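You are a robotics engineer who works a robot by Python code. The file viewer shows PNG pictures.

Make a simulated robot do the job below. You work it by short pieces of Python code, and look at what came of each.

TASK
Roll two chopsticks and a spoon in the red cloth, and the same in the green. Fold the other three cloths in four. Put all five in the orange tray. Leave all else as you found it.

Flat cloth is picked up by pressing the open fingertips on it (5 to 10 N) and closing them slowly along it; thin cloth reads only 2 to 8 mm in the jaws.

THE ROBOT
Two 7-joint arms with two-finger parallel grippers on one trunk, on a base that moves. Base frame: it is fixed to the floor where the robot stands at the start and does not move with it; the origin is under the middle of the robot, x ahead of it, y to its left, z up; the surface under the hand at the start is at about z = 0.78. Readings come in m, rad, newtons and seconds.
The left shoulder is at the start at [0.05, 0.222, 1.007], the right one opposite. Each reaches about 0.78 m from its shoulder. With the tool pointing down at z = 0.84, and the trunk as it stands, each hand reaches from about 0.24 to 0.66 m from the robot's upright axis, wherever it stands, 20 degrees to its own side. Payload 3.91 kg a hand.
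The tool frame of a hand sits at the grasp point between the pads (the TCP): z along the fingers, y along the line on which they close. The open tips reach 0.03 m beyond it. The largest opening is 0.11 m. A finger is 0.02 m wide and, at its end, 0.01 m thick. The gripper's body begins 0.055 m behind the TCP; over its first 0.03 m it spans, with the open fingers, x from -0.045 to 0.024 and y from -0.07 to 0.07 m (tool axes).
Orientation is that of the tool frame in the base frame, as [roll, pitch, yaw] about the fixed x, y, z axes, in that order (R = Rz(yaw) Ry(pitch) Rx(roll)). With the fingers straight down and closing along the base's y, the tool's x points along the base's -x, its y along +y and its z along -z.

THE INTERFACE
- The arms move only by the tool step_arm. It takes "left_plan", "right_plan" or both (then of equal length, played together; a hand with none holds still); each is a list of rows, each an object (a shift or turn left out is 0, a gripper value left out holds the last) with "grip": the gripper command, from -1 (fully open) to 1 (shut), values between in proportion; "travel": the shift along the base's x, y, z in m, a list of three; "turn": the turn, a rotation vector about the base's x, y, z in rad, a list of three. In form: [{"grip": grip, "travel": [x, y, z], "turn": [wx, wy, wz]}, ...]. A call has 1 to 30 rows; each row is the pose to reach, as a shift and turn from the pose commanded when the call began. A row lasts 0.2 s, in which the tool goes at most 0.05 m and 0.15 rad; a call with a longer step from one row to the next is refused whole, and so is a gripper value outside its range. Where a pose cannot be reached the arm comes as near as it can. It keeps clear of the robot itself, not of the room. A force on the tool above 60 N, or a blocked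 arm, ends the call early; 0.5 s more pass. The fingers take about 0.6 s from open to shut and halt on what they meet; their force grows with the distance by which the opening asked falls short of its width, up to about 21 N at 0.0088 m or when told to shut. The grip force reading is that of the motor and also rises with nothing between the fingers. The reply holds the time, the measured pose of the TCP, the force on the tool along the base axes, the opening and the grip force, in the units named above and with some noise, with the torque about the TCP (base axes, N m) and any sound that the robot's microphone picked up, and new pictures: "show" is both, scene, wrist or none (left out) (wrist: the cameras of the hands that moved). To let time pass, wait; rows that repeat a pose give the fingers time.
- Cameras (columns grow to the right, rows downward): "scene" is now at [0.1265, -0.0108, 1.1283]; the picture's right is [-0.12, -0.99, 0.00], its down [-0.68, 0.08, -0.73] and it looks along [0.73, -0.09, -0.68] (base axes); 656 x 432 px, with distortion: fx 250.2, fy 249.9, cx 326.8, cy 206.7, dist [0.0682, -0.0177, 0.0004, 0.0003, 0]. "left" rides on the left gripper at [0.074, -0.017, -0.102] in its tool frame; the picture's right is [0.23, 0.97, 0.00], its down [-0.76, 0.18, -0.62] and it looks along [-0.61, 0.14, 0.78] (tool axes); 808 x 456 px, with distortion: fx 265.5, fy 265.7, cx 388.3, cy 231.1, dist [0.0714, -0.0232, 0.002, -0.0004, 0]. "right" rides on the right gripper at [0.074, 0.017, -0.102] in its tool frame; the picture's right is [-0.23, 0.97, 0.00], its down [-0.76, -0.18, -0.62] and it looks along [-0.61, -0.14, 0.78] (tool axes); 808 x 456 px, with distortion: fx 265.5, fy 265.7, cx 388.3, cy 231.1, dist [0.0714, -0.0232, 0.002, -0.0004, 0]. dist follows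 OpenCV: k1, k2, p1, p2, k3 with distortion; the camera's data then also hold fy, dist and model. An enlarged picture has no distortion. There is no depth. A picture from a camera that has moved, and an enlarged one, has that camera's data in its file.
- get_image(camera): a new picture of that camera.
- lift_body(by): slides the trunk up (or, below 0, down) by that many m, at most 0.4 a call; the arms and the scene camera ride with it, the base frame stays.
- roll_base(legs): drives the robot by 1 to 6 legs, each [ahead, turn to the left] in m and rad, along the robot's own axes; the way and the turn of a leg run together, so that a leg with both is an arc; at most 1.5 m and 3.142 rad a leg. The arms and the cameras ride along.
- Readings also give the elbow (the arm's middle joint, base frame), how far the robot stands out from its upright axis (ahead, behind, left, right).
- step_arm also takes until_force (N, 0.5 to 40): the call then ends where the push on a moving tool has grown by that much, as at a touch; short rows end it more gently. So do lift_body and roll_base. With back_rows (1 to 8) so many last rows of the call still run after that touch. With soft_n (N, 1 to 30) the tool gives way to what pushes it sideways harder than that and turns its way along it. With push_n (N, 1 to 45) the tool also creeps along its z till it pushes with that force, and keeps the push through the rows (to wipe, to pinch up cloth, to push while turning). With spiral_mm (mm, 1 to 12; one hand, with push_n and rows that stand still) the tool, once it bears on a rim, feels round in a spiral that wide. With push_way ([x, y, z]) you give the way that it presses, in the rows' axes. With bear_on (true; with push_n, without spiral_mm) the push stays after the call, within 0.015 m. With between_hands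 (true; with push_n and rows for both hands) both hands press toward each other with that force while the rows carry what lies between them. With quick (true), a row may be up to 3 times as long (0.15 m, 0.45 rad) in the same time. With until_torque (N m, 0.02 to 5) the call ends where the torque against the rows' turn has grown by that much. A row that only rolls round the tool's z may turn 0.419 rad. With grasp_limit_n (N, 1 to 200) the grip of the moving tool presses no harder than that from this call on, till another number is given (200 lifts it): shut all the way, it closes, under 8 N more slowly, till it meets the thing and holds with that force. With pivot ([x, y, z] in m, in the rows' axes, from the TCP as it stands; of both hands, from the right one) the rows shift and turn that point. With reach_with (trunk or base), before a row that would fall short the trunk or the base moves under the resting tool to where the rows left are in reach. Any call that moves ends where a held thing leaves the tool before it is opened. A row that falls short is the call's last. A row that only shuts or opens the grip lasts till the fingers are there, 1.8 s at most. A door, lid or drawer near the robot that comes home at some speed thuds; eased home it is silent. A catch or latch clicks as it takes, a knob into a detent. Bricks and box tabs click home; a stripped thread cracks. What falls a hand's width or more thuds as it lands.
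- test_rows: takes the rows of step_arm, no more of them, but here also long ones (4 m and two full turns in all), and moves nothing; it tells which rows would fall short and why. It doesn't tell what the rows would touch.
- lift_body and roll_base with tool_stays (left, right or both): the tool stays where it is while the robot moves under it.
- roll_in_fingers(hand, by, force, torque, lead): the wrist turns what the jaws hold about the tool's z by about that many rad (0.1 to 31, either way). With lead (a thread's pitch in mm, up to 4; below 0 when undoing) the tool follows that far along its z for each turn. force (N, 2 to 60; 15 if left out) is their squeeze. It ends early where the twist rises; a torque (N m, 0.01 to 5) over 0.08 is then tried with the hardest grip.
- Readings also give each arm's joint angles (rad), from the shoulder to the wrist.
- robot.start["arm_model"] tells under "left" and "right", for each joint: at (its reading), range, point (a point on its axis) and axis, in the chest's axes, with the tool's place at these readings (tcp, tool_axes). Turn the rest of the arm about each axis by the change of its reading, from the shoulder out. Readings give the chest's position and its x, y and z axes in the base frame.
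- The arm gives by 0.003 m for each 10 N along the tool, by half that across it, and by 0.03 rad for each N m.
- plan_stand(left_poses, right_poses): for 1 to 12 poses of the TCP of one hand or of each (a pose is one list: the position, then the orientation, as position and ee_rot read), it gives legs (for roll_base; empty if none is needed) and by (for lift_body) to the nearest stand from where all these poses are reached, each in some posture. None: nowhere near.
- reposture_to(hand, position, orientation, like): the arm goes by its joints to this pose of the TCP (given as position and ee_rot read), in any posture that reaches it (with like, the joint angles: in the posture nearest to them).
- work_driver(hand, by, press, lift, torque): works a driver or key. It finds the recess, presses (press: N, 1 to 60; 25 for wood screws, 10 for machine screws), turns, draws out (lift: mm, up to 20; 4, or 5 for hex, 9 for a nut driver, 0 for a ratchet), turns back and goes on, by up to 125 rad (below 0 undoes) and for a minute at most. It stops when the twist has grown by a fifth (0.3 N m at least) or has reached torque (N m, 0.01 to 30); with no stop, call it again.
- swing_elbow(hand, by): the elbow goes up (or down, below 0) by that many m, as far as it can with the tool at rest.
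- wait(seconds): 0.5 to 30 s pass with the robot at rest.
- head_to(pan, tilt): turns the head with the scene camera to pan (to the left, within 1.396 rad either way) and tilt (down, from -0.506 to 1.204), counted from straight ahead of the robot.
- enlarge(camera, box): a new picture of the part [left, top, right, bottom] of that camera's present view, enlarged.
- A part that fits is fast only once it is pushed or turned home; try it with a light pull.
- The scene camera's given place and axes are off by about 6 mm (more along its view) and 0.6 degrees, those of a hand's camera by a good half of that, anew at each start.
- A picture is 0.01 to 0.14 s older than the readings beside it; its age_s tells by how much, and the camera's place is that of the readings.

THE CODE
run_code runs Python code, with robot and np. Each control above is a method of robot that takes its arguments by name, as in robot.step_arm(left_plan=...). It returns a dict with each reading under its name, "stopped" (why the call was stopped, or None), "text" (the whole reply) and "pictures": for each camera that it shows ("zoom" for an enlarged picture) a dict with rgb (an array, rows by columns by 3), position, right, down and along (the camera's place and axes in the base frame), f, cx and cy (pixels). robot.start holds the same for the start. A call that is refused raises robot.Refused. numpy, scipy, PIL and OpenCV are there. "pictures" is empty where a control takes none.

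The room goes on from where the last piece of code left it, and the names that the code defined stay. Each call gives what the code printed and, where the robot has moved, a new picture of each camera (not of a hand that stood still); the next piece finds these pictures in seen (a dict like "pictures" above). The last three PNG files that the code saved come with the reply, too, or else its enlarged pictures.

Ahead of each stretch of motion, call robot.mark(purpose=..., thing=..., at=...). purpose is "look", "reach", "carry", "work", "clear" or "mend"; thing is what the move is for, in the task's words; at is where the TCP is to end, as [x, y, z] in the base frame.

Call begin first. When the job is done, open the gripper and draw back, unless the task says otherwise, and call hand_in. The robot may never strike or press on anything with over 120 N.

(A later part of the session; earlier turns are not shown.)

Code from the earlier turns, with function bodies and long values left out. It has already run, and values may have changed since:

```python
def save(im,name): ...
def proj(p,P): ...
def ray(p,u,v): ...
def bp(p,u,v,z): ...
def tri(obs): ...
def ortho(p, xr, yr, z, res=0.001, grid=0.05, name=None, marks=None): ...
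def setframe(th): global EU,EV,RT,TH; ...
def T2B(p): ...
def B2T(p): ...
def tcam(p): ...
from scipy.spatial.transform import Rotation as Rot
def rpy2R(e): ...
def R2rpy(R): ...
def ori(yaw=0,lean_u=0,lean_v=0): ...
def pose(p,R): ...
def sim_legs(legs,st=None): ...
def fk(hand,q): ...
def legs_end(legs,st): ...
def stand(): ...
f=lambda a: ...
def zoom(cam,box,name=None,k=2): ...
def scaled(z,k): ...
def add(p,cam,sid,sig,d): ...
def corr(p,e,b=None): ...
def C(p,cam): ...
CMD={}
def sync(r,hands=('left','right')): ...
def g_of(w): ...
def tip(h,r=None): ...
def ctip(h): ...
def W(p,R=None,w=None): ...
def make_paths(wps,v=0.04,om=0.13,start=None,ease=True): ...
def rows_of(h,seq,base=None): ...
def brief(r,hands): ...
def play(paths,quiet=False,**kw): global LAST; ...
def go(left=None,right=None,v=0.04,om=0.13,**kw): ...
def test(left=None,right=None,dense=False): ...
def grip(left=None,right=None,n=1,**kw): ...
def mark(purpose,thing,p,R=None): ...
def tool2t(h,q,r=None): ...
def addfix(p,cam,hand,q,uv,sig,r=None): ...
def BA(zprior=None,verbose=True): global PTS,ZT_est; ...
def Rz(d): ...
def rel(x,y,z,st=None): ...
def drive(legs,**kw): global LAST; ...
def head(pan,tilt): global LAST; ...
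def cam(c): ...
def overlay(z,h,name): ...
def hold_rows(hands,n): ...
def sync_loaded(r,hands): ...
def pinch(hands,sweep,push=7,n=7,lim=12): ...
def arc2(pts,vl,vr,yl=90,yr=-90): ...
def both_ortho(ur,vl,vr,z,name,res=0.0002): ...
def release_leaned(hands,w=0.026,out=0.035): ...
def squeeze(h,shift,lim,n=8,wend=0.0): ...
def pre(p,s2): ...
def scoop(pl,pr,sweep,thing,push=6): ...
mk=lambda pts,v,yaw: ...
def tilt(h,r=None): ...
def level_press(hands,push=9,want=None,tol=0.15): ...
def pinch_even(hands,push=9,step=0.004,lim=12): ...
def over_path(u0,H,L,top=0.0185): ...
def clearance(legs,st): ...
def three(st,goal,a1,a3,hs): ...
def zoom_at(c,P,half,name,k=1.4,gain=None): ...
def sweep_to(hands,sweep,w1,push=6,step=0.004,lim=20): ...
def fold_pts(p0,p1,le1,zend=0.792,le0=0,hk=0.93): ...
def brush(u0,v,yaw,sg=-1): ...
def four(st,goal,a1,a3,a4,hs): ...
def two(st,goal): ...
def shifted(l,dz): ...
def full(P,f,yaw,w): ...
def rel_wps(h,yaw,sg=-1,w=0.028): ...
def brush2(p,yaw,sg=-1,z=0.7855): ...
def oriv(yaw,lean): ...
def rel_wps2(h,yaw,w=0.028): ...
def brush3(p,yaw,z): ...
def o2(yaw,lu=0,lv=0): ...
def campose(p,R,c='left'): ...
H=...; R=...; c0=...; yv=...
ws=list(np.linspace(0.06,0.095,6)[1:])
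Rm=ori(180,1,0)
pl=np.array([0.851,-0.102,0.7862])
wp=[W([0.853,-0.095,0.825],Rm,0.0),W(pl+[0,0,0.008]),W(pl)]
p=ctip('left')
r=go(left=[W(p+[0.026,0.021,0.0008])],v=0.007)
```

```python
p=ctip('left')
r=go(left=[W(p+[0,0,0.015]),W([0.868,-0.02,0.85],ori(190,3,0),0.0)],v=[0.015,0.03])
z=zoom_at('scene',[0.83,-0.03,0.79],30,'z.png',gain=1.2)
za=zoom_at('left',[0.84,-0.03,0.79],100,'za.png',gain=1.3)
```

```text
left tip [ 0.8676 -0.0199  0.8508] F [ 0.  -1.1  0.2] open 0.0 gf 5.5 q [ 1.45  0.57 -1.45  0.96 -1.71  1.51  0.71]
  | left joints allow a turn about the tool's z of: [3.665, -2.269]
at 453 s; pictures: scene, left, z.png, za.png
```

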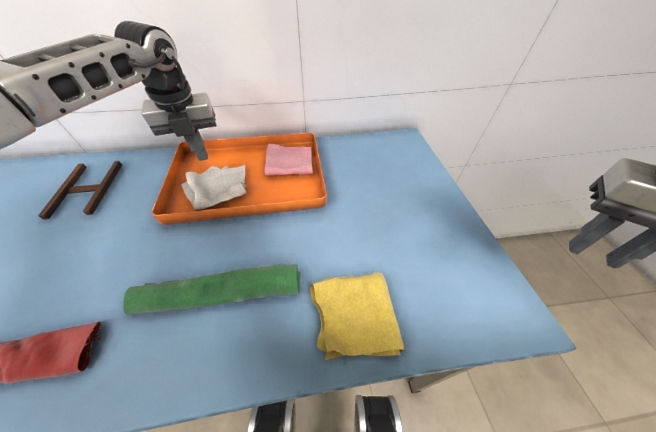

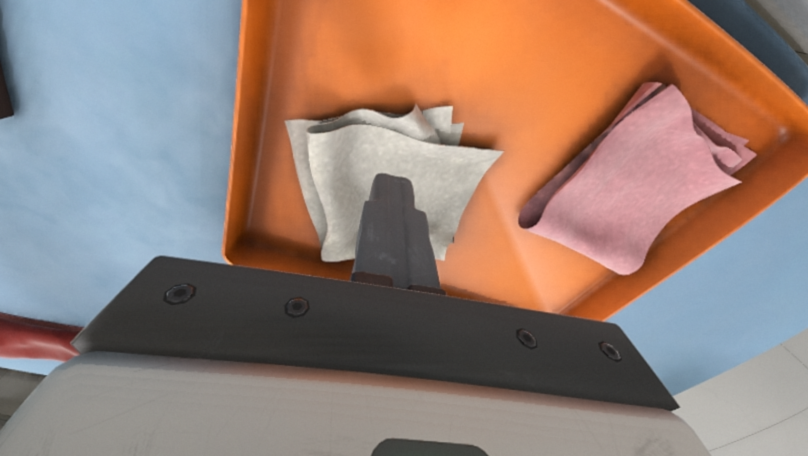

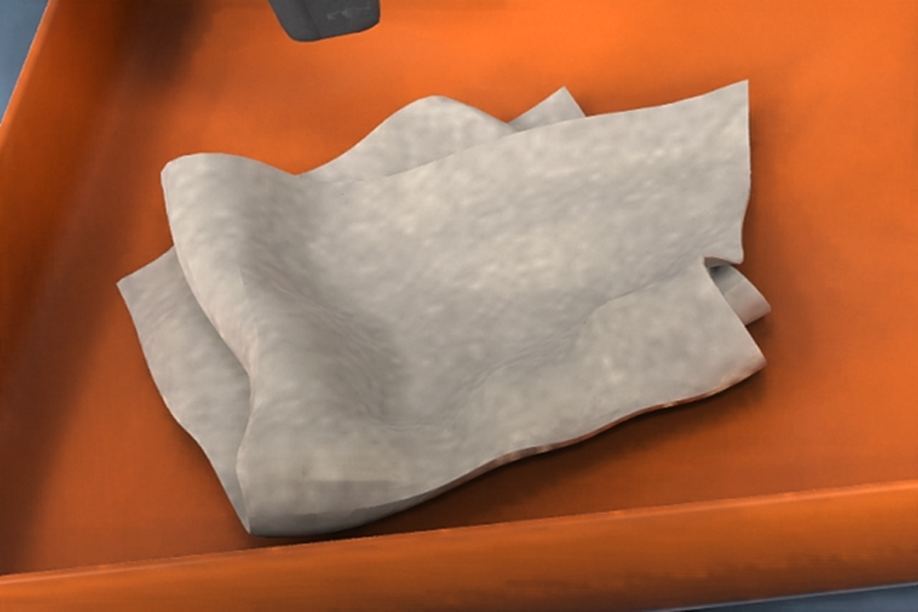

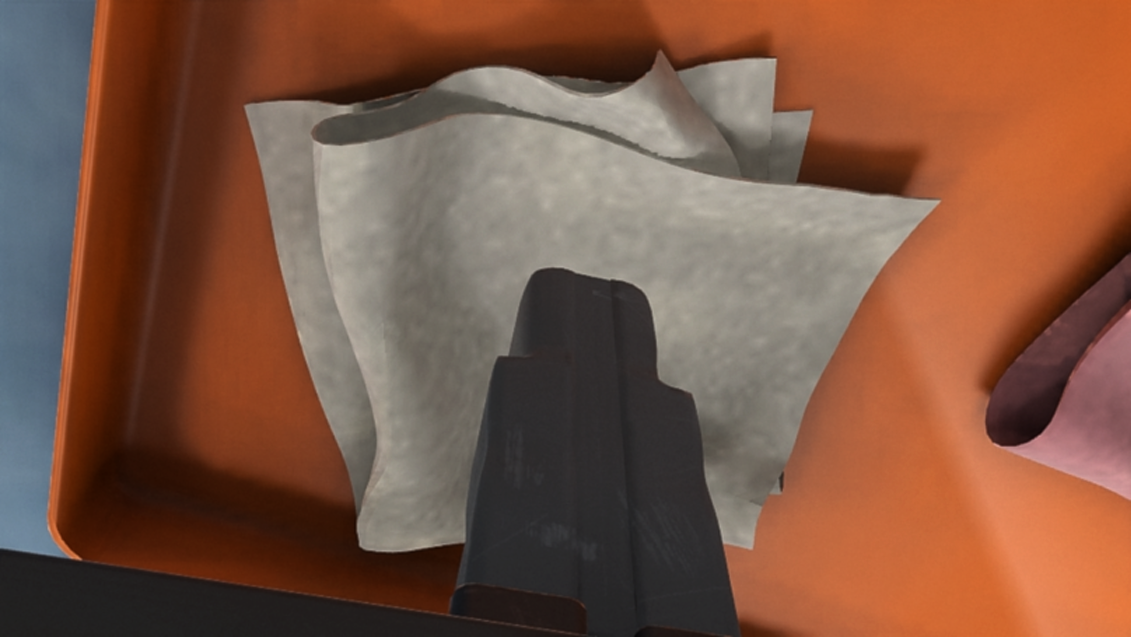

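```python
zs=C(z,'scene'); zl=C(za,'left')
for nm,(a_,b_) in {'top crease':((162,170),(312,135)),'bot farleft':((117,283),(246,104)),'topB corner':((748,79),(940,201)),'botT corner':((565,86),(776,58)),'topT corner':((432,96),(661,50)),'spineL':((248,530),(358,545)),'spineR':((766,362),(752,548))}.items():
    print(nm,[np.round(x,4) for x in tri([(zs,*a_),(zl,*b_)])])
print('botB',bp(zl,812,111,0.7845).round(3))
for nm,px in {'T wave':(490,67),'T valley':(610,95),'B wave':(470,113),'B mid':(690,170)}.items(): print(nm,bp(zl,*px,0.79).round(3),bp(zl,*px,0.80).round(3))
```

```text
top crease [array([0.866 , 0.0352, 0.8098]), array([0.0001, 0.0001])]
bot farleft [array([0.8574, 0.0538, 0.7837]), array([0.0004, 0.0004])]
topB corner [array([ 0.9007, -0.0944,  0.7941]), array([0.0001, 0.0001])]
botT corner [array([ 0.9113, -0.0465,  0.7888]), array([0.0002, 0.0002])]
topT corner [array([ 0.9031, -0.0197,  0.797 ]), array([0.0029, 0.0029])]
spineL [array([ 0.7566, -0.0009,  0.7993]), array([0.0006, 0.0006])]
spineR [array([ 0.7955, -0.1061,  0.7963]), array([0.001, 0.001])]
botB [ 0.905 -0.061  0.784]
T wave [0.887 0.007 0.79 ] [0.889 0.008 0.8  ]
T valley [ 0.891 -0.018  0.79 ] [ 0.893 -0.016  0.8  ]
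B wave [0.876 0.008 0.79 ] [0.879 0.008 0.8  ]
B mid [ 0.884 -0.041  0.79 ] [ 0.886 -0.038  0.8  ]
at 453 s; pictures: none, as the robot has not moved
```

```python
def stretch(pin,ang,w0,w1,lean,yaw,push=4.5,via=None):
    e=np.array([np.cos(np.radians(ang)),np.sin(np.radians(ang)),0]); Rm=ori(yaw,lean*e[0],lean*e[1])
    c=np.array([pin[0],pin[1],0.789])+e*(w0/2+0.005)
    wp=(via or [])+[W(c+[0,0,0.032],Rm,w0),W(c+[0,0,0.008]),W(c)]
    mark('mend','white cloth',c+e*(w1-w0)/2,Rm)
    if not test(left=wp): return
    go(left=wp,v=[0.035]*len(via or [])+[0.03,0.014,0.007],quiet=True)
    r=play(hold_rows(['left'],3),push_n=push); sync_loaded(r,['left'])
    R=CMD['left'][1]; yv=R[:,1]*np.sign((RT.T@R)[:,1]@e); c0=CMD['left'][0].copy(); wa=r['left_opening']
    ws=list(np.linspace(wa,w1,max(3,int(abs(w1-wa)/0.006))+1)[1:])
    return play({'left':[(c0+yv*(w-wa)/2,R,g_of(w)) for w in ws+[ws[-1]]]})
r=stretch([0.796,-0.089],50,0.04,0.066,2.0,140)
z=zoom_at('scene',[0.83,-0.03,0.79],30,'z.png',gain=1.2)
za=zoom_at('left',[0.84,-0.05,0.79],150,'za.png',gain=1.3)
```

```text
every row is in reach
left tip [ 0.8122 -0.0693  0.7865] F [-1.3 -0.1  3.4] open 0.0398 gf 0.4 q [ 1.35  0.58 -1.52  1.21 -1.75  1.44  0.09]
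  | left joints allow a turn about the tool's z of: [2.967, -2.967]
left tip [ 0.82   -0.0603  0.7867] F [-3.1 -1.3  2.6] open 0.0664 gf 0.2 q [ 1.35  0.58 -1.52  1.16 -1.74  1.43  0.05]
  | left joints allow a turn about the tool's z of: [2.967, -2.967]
at 458 s; pictures: scene, left, z.png, za.png
```

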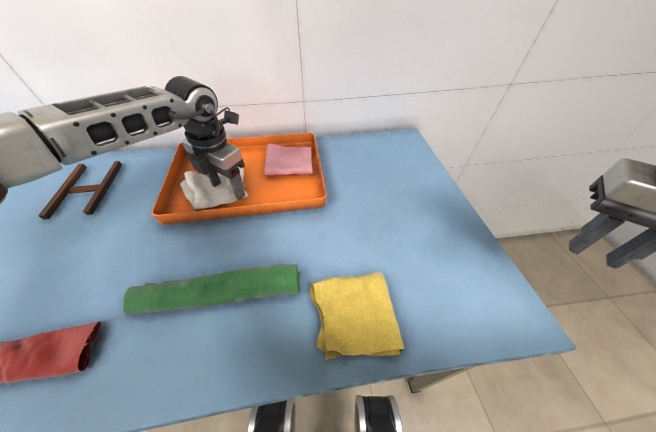

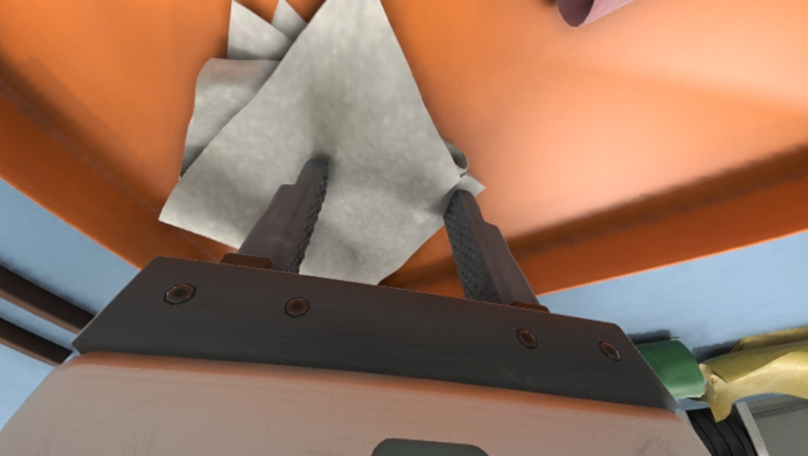

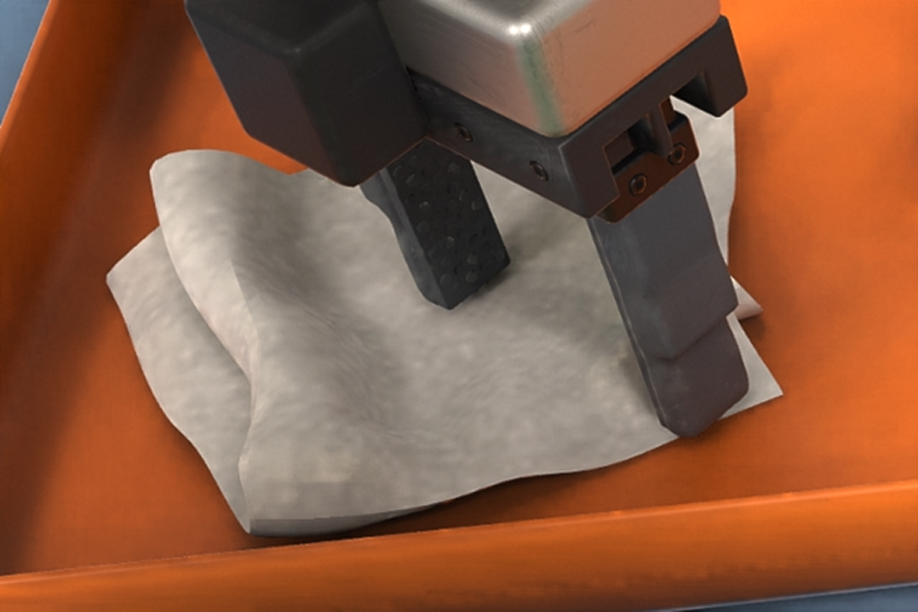

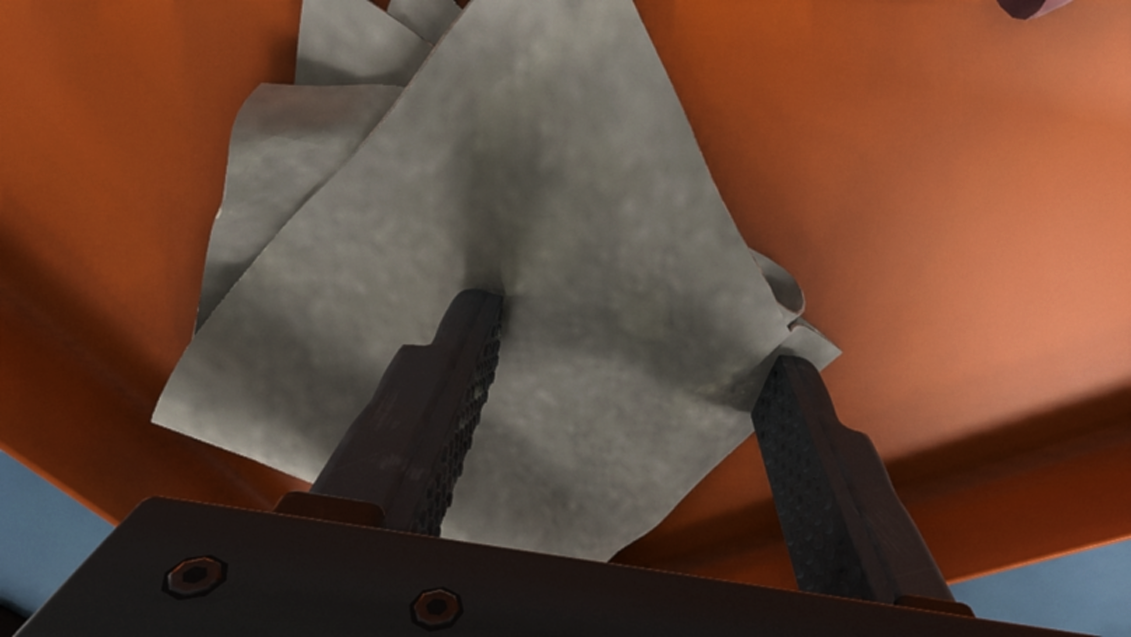

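```python
p=ctip('left')
r=go(left=[W(p+[0,0,0.018]),W([0.862,-0.005,0.845],ori(200,2,0),0.02)],v=[0.015,0.03])
z=zoom_at('scene',[0.83,-0.03,0.79],30,'z.png',gain=1.2)
za=zoom_at('left',[0.85,-0.02,0.79],110,'za.png',gain=1.3)
```

```text
left tip [ 0.8623 -0.0053  0.844 ] F [ 0.3 -0.9  0.5] open 0.0193 gf 0.0 q [ 1.43  0.6  -1.43  0.97 -1.72  1.52  0.86]
  | left joints allow a turn about the tool's z of: [3.84, -2.094]
at 461 s; pictures: scene, left, z.png, za.png
```

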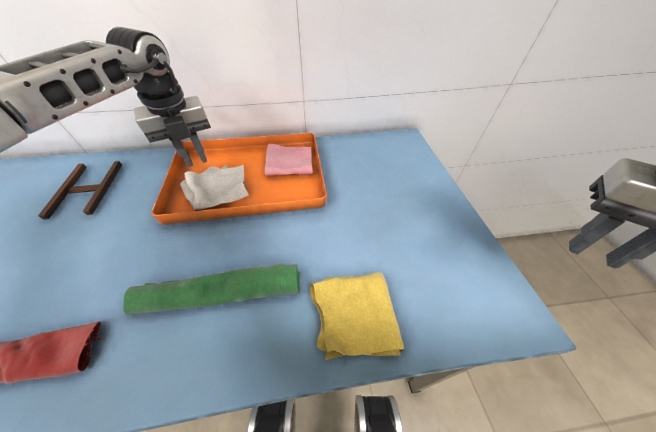

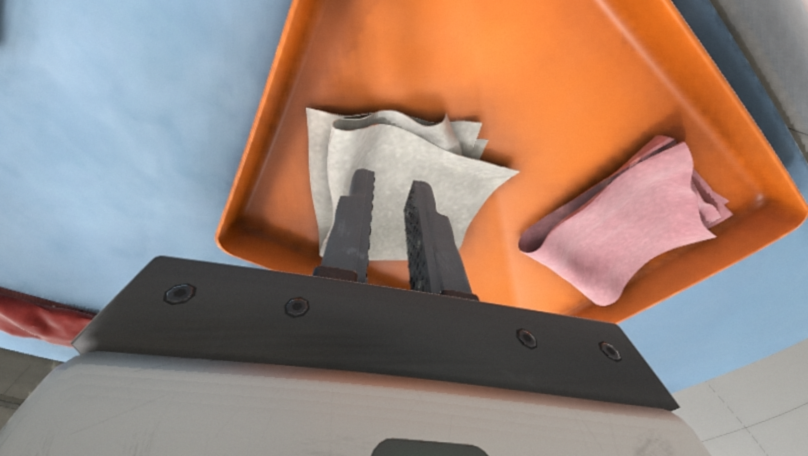

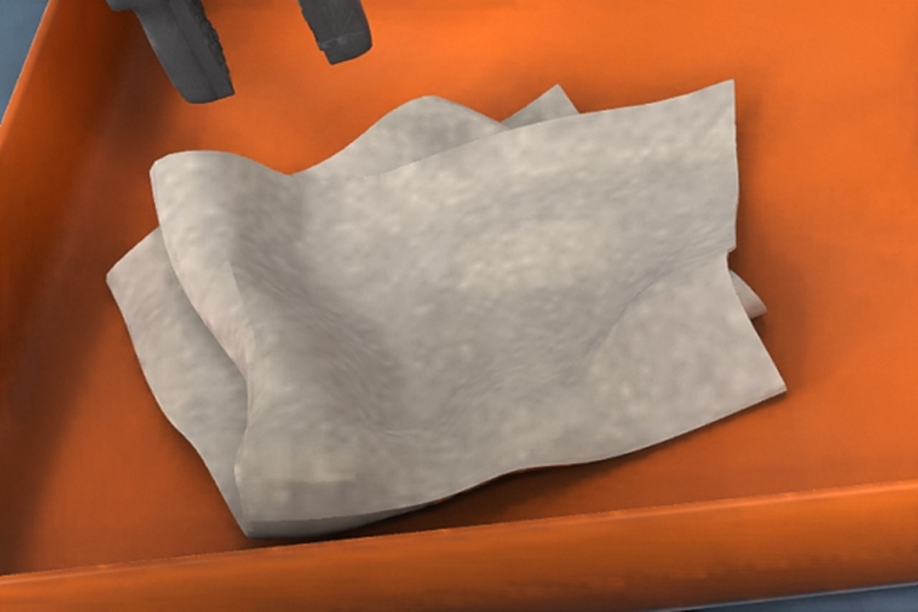

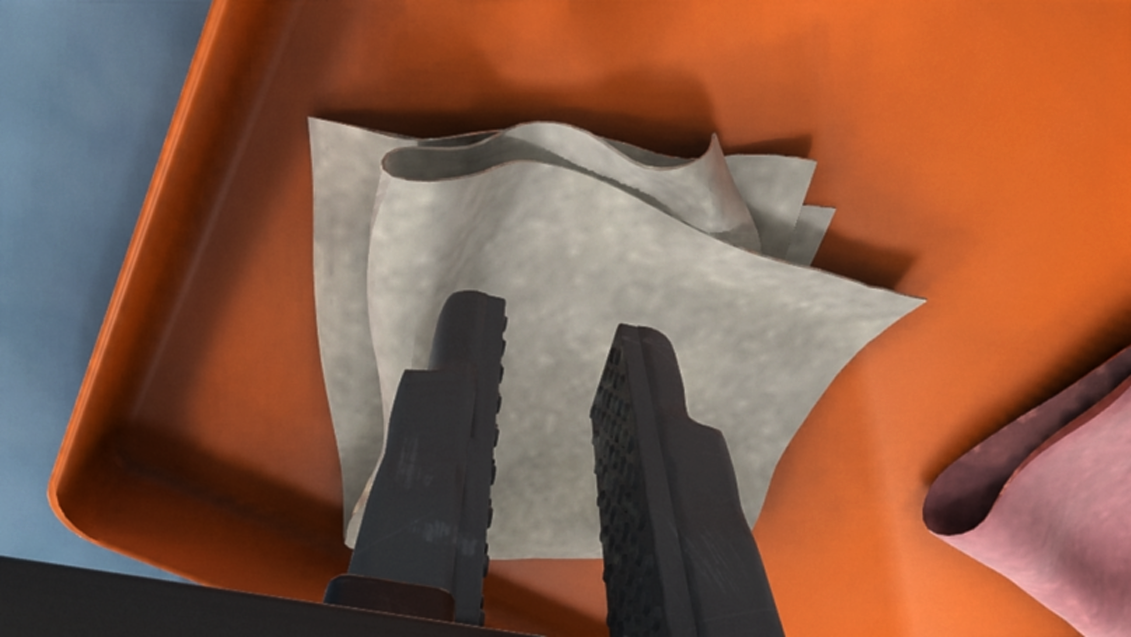

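```python
def oriy(yaw,lean):
    d=np.radians(yaw-180); return RT@Rot.from_euler('z',d).as_matrix()@RT.T@ori(180,lean,0)
c=np.array([0.842,-0.0213,0.7915])
wp=[W(c+[0,0,0.028],oriy(200,14),0.06),W(c+[0,0,0.008]),W(c)]
mark('carry','white cloth',[0.923,-0.002,0.79],oriy(180,14))
if test(left=wp+[W([0.923,-0.002,0.79],oriy(180,14))]):
    go(left=wp,v=[0.025,0.014,0.007],quiet=True)
    r=play(hold_rows(['left'],3),push_n=3.5); sync_loaded(r,['left'])
    p=ctip('left'); print(p)
    r=go(left=[W([0.885,-0.014,p[2]],oriy(188,14)),W([0.923,-0.002,p[2]],oriy(180,14))],v=0.014)
    z=zoom_at('scene',[0.90,-0.03,0.79],36,'z.png',gain=1.2)
```

```text
every row is in reach
left tip [ 0.8421 -0.0217  0.7901] F [-0.1 -0.   2.7] open 0.0602 gf 0.0 q [ 1.32  0.7  -1.51  1.33 -1.96  1.32  1.17]
  | left joints allow a turn about the tool's z of: [4.189, -1.92]
[ 0.84208007 -0.02174864  0.78927866]
left tip [ 0.9225 -0.0019  0.7898] F [-1.1 -0.9  0.5] open 0.0602 gf 0.1 q [ 1.34  0.5  -1.45  0.75 -1.81  1.21  0.43]
  | left joints allow a turn about the tool's z of: [3.316, -2.618]
at 465 s; pictures: scene, left, z.png
```

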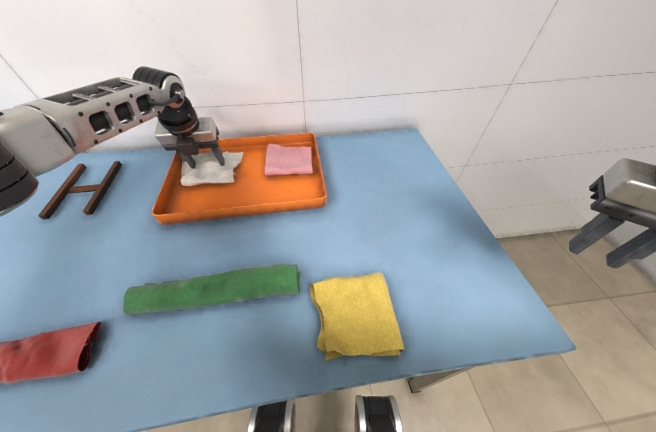

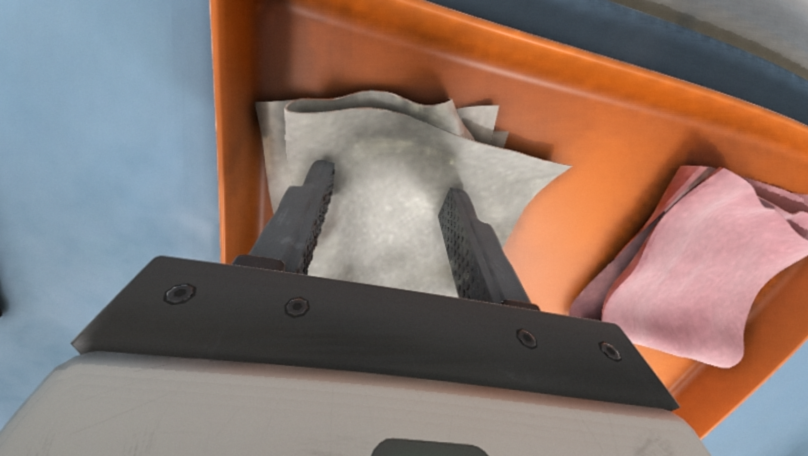

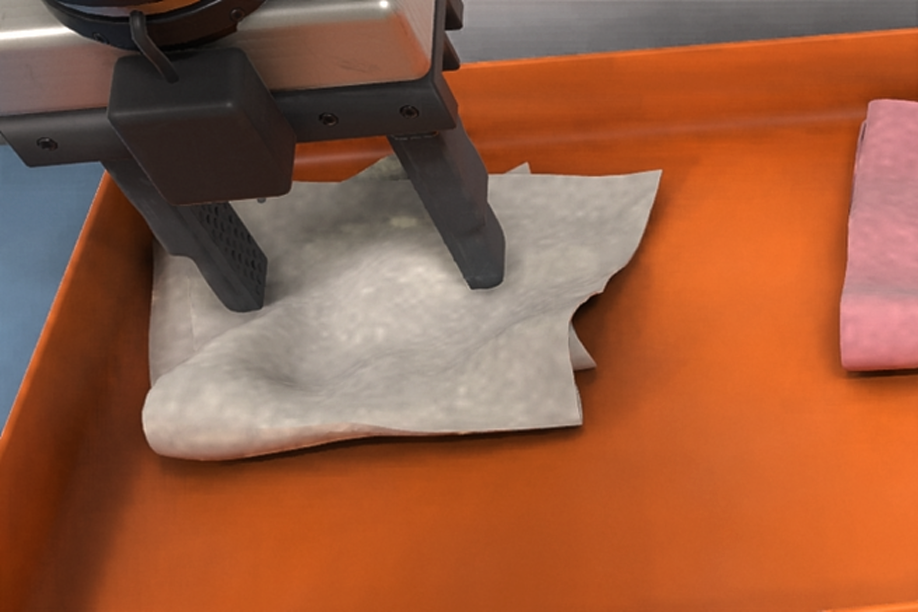

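```python
p=ctip('left')
s=cam('scene')
wl=[W(p+[-0.004,0,0.025]),W([0.84,-0.05,0.875],ori(180,8),0.05),W([0.62,-0.26,0.875],ori(178,0,2),0.047),W([0.505,-0.335,0.845],ori(178,0,2.5)),W([0.499,-0.341,0.824],ori(178,0,2.5),0.047)]
rest=[W([0.499,-0.341,0.782]),W([0.51,-0.30,0.92],ori(178)),W([0.70,-0.2,0.945],ori(130,8)),W([0.935,-0.1,0.905],ori(90,28)),W([0.82,-0.1,0.805],ori(90,33))]
if test(left=wl+rest):
    mark('reach','yellow cloth',wl[-1][0],wl[-1][1])
    r=go(left=wl,v=[0.02,0.04,0.047,0.044,0.025])
    im=ortho(cam('left'),(0.41,0.60),(-0.40,-0.20),0.789,0.00025,0.01,'o2.png')
    z=zoom_at('scene',[0.91,-0.10,0.79],50,'z.png',gain=1.1)
```

```text
every row is in reach
left tip [ 0.4985 -0.3408  0.8249] F [0.7 0.6 0.9] open 0.047 gf 0.1 q [ 1.35 -0.08 -1.6   1.77 -1.77  1.64  1.96]
  | left joints allow a turn about the tool's z of: [4.887, -1.047]
at 469 s; pictures: scene, left, o2.png, z.png
```

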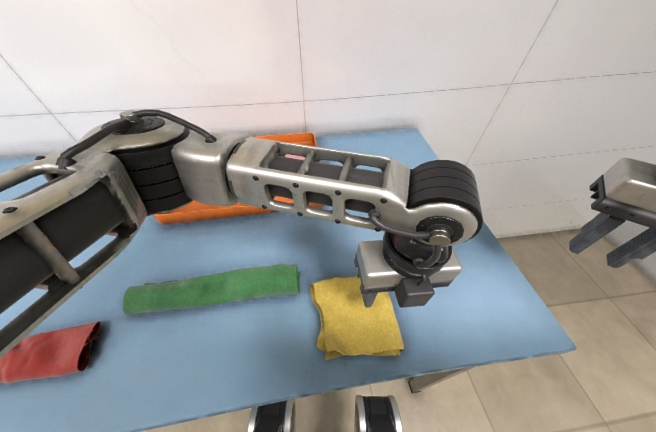

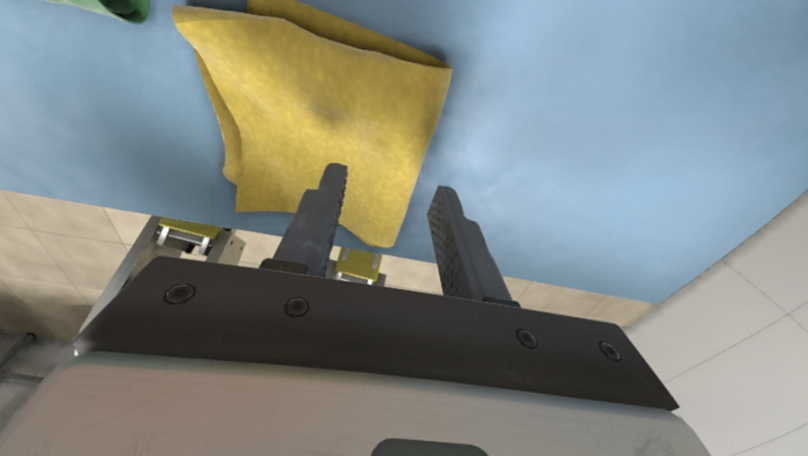

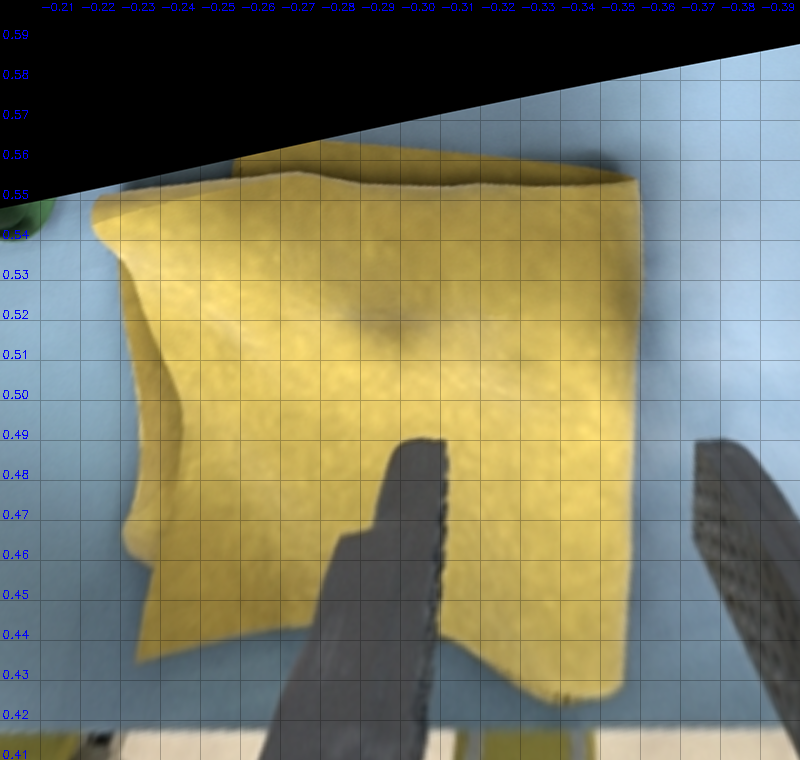

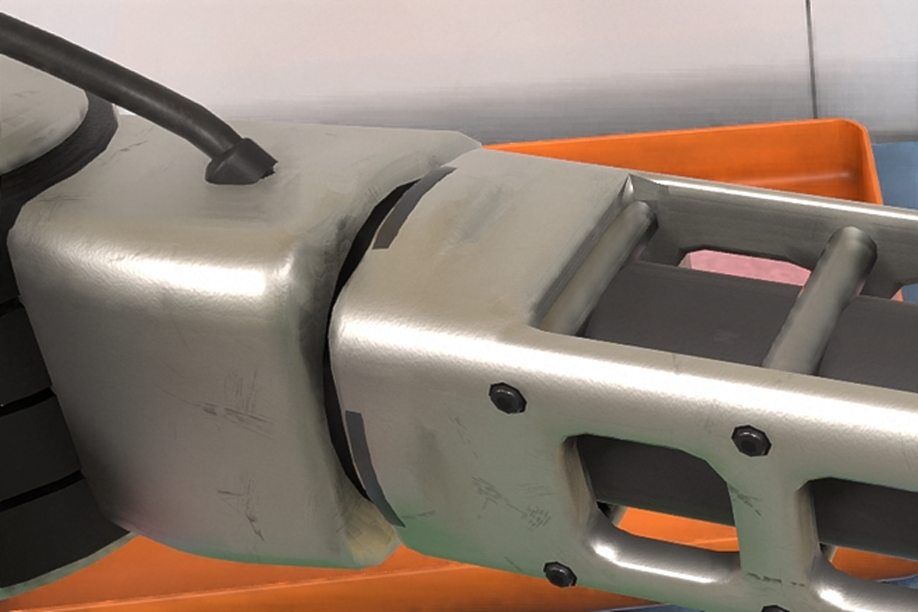

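```python
pl=np.array([0.498,-0.3395,0.784])
r=go(left=[W(pl+[0,0,0.014]),W(pl)],v=[0.016,0.009],quiet=True)
H=['left']
r=play(hold_rows(H,4),push_n=6); sync_loaded(r,H); print(tilt('left'))
dd=[0.03,1,0]
r=sweep_to(H,dd,0.02)
r=sweep_to(H,dd,0.0,push=4,lim=18)
za=zoom_at('left',[0.498,-0.31,0.79],120,'za.png',gain=1.0)
z=zoom_at('scene',[0.50,-0.30,0.79],52,'z.png',gain=1.0)
```

```text
left tip [ 0.498  -0.3393  0.7816] F [-0.5  1.   5.1] open 0.0468 gf 0.1 q [ 1.28 -0.07 -1.68  1.73 -1.85  1.56  1.94]
  | left joints allow a turn about the tool's z of: [4.887, -1.222]
[-0.21  2.33]
left tip [ 0.4981 -0.3264  0.782 ] F [-1.1  0.3  6.3] open 0.0202 gf 1.4 q [ 1.29 -0.03 -1.69  1.79 -1.86  1.56  1.96]
  | left joints allow a turn about the tool's z of: [4.887, -1.222]
left tip [ 0.4989 -0.317   0.7832] F [-2.   0.   3.4] open 0.0132 gf 17.0 q [ 1.29  0.   -1.69  1.83 -1.86  1.57  1.96]
  | left joints allow a turn about the tool's z of: [4.887, -1.222]
at 475 s; pictures: scene, left, za.png, z.png
```

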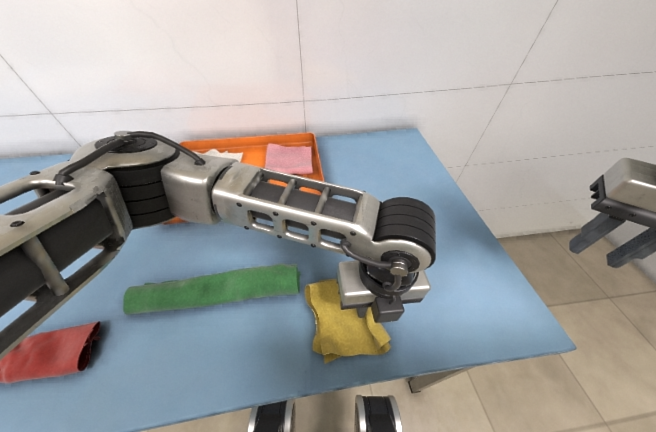

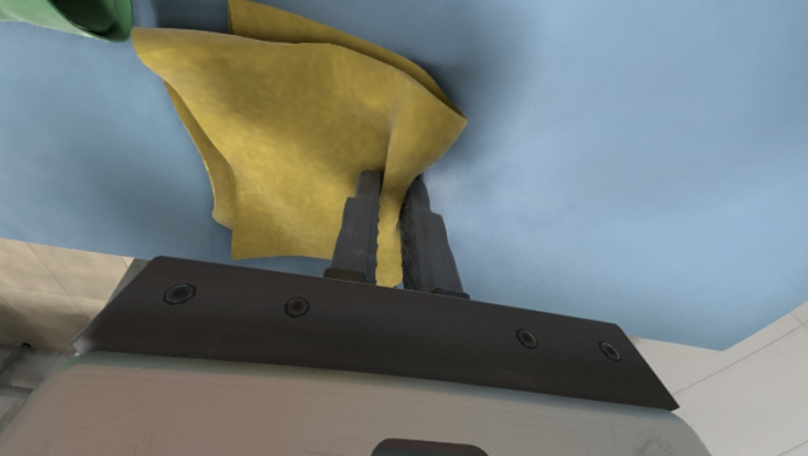

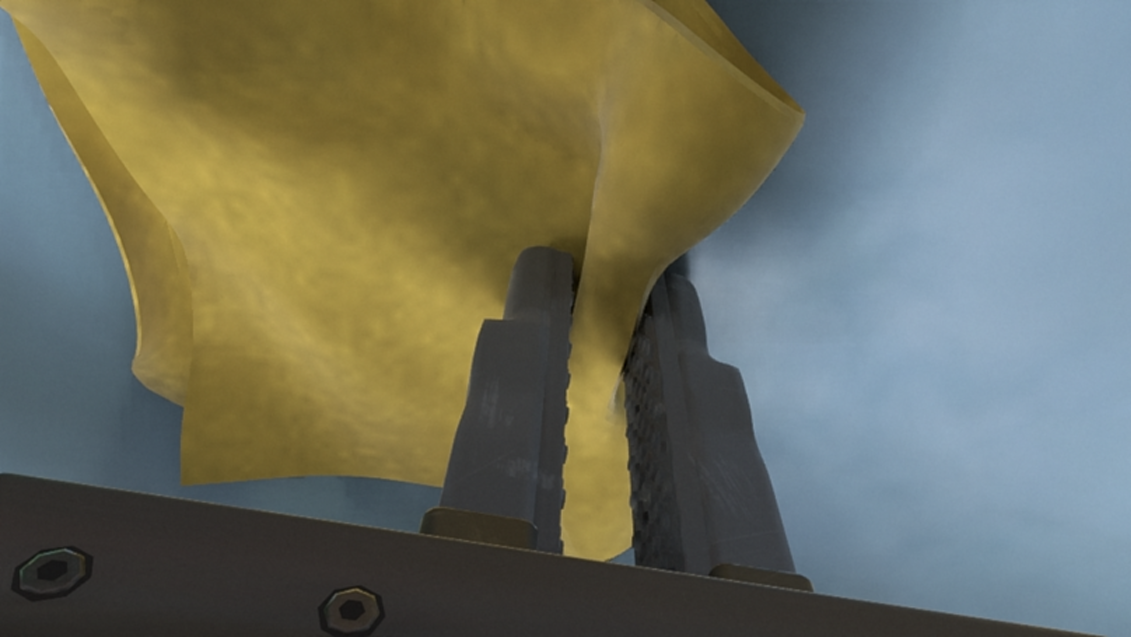

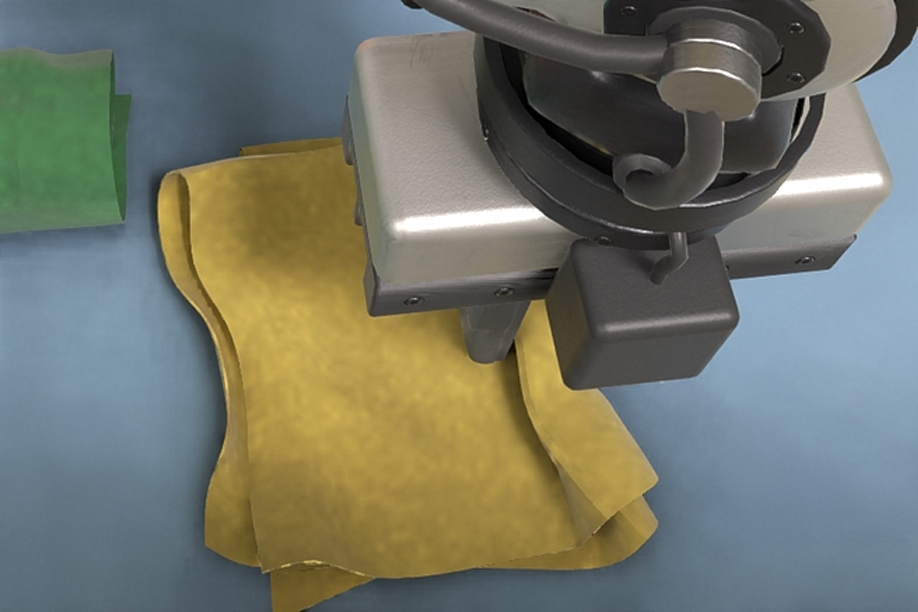

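```python
p0=ctip('left')
mark('carry','yellow cloth',[0.872,-0.105,0.803],ori(90,33))
wl=[W(p0+[0,0,0.004]),W(p0+[0,0.001,0.010]),W([0.499,-0.308,0.84],ori(178,0,4)),W([0.51,-0.29,0.91],ori(176,0,3)),W([0.64,-0.21,0.945],ori(140,4)),W([0.80,-0.125,0.945],ori(102,13))]
if test(left=wl):
    r=go(left=wl,v=[0.003,0.004,0.02,0.03,0.038,0.038])
    z=zoom_at('scene',[0.86,-0.10,0.86],58,'z.png',gain=1.0)
    za=zoom('left',[200,0,560,290],None,1.2); save(za['rgb'],'za.png')
```

```text
every row is in reach
left tip [ 0.8002 -0.1248  0.9456] F [-2.1 -0.7 -0.6] open 0.002 gf 21.1 q [ 1.64  0.59 -1.48  1.51 -1.73  1.59 -0.3 ]
  | left joints allow a turn about the tool's z of: [2.618, -3.316]
at 480 s; pictures: scene, left, z.png, za.png
```

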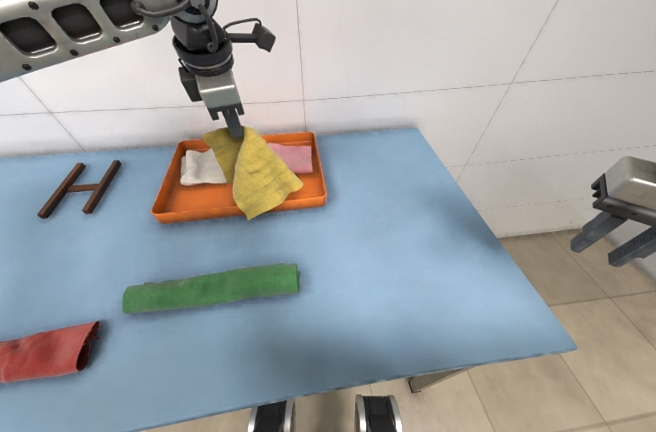

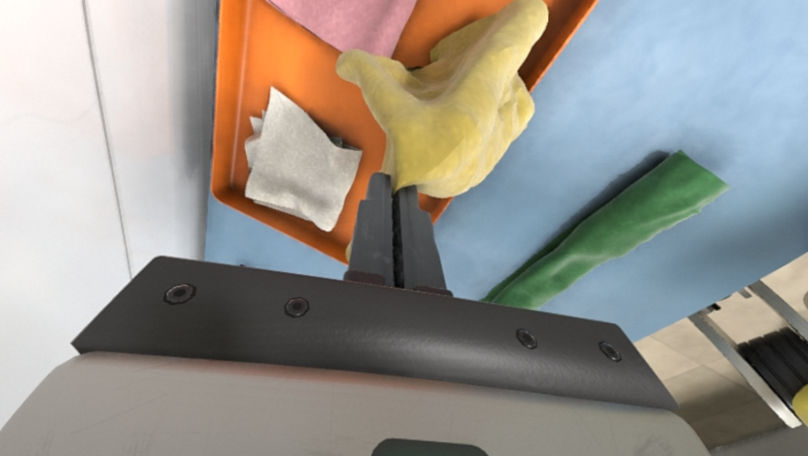

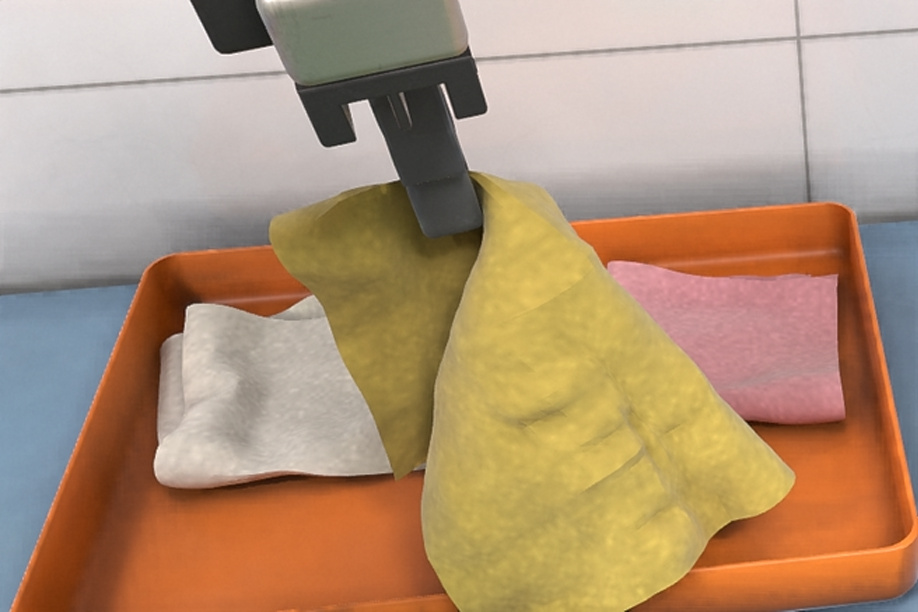

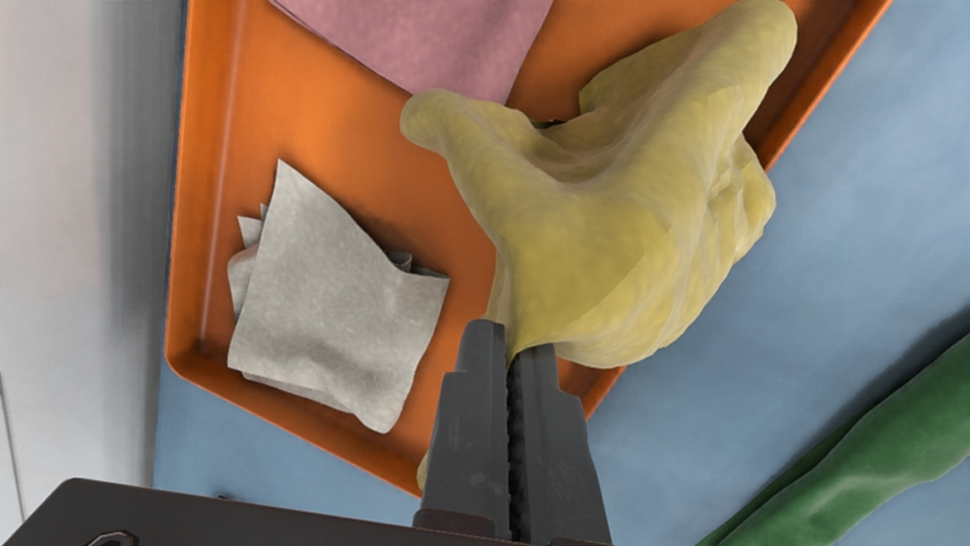

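```python
wl=[W([0.785,-0.135,1.00],ori(102,8)),W([0.70,-0.25,1.03],ori(105,3)),W([0.63,-0.35,1.03],ori(105,0))]
if test(left=wl):
    mark('mend','yellow cloth',wl[-1][0],wl[-1][1])
    r=go(left=wl,v=[0.025,0.035,0.035])
    z=zoom_at('scene',[0.63,-0.35,0.92],80,'z.png',gain=1.0)
```

```text
every row is in reach
left tip [ 0.6294 -0.3504  1.0302] F [-2.   1.7  0.3] open 0.002 gf 21.2 q [ 1.85 -0.05 -1.43  1.28 -1.34  1.77  0.21]
  | left joints allow a turn about the tool's z of: [3.142, -3.316]
at 483 s; pictures: scene, left, z.png
```

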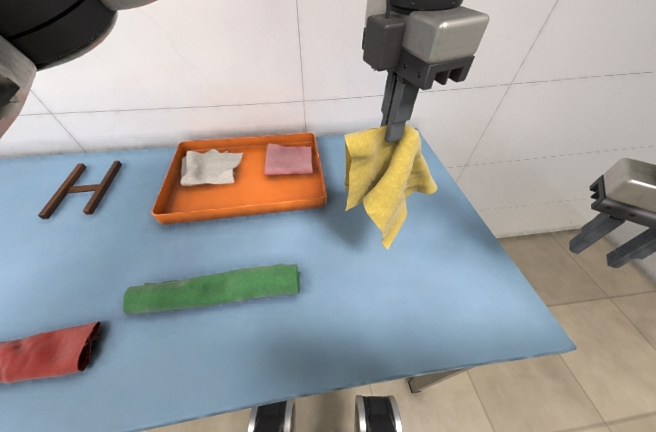

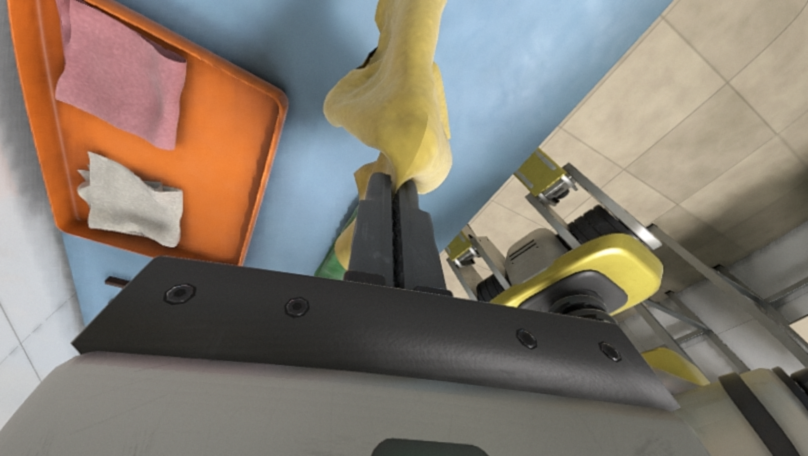

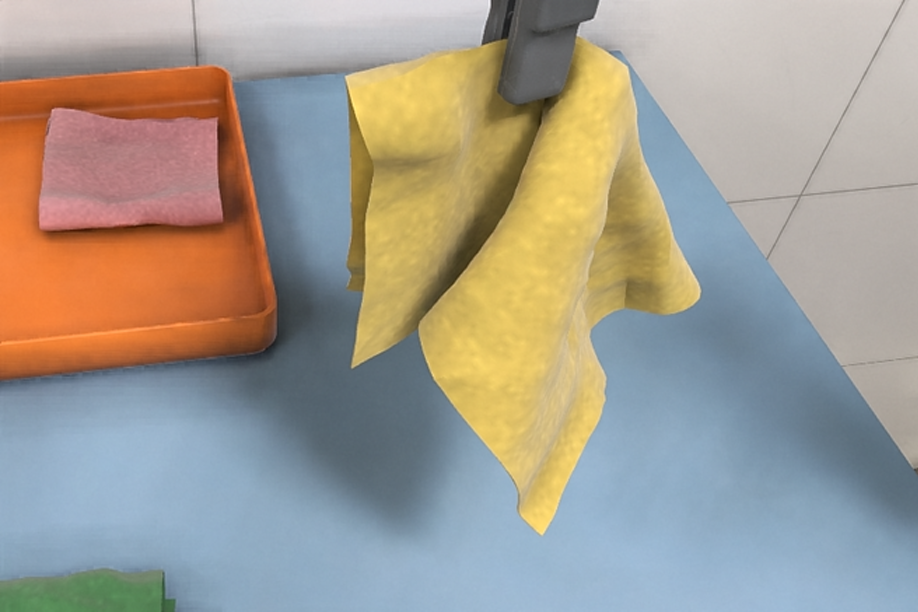

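```python
wl=[W([0.63,-0.26,1.045],ori(185,0)),W([0.63,-0.17,1.05],ori(265,0))]
wr=[W([0.56,-0.54,0.925],ori(-70,0,35),0.028),W([0.61,-0.34,0.935],ori(-90,0,75),0.028)]
if test(left=wl,right=wr+[W([0.61,-0.22,0.93],ori(-90,0,75))]):
    mark('mend','yellow cloth',wr[-1][0],wr[-1][1])
    r=go(left=wl,right=wr,v=0.04,om=0.12)
    z=zoom_at('scene',[0.63,-0.2,0.94],70,'z.png',gain=1.0)
```

```text
Traceback (most recent call last):
  File "code165", line 3, in <module>
    if test(left=wl,right=wr+[W([0.61,-0.22,0.93],ori(-90,0,75))]):
       ~~~~^^^^^^^^^^^^^^^^^^^^^^^^^^^^^^^^^^^^^^^^^^^^^^^^^^^^^^^
  File "code10", line 76, in test
    t=robot.test_rows(**args)['text']; print(t); return t.startswith('every row')
      ~~~~~~~~~~~~~~~^^^^^^^^
Refused: give rows for one hand, or as many for the one as for the other
at 483 s; pictures: none, as the robot has not moved
```

```python
if test(left=wl+[wl[-1]],right=wr+[W([0.61,-0.22,0.93],ori(-90,0,75))]):
    mark('mend','yellow cloth',wr[-1][0],wr[-1][1])
    r=go(left=wl,right=wr,v=0.04,om=0.12)
    z=zoom_at('scene',[0.63,-0.2,0.94],70,'z.png',gain=1.0)
```

```text
every row is in reach
left tip [ 0.6297 -0.17    1.0498] F [-0.9 -0.9  0.3] open 0.002 gf 20.7 q [ 2.12  0.55 -1.68  1.81 -1.07  1.64  2.88]
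right tip [ 0.6081 -0.3391  0.9329] F [4.2 0.8 1.5] open 0.0274 gf 0.2 q [ 1.36  1.06 -1.69  1.83 -0.31  0.88 -1.7 ]
  | left joints allow a turn about the tool's z of: [5.934, -0.698] / right joints allow a turn about the tool's z of: [5.236, -1.745]
at 492 s; pictures: scene, right, left, z.png
```

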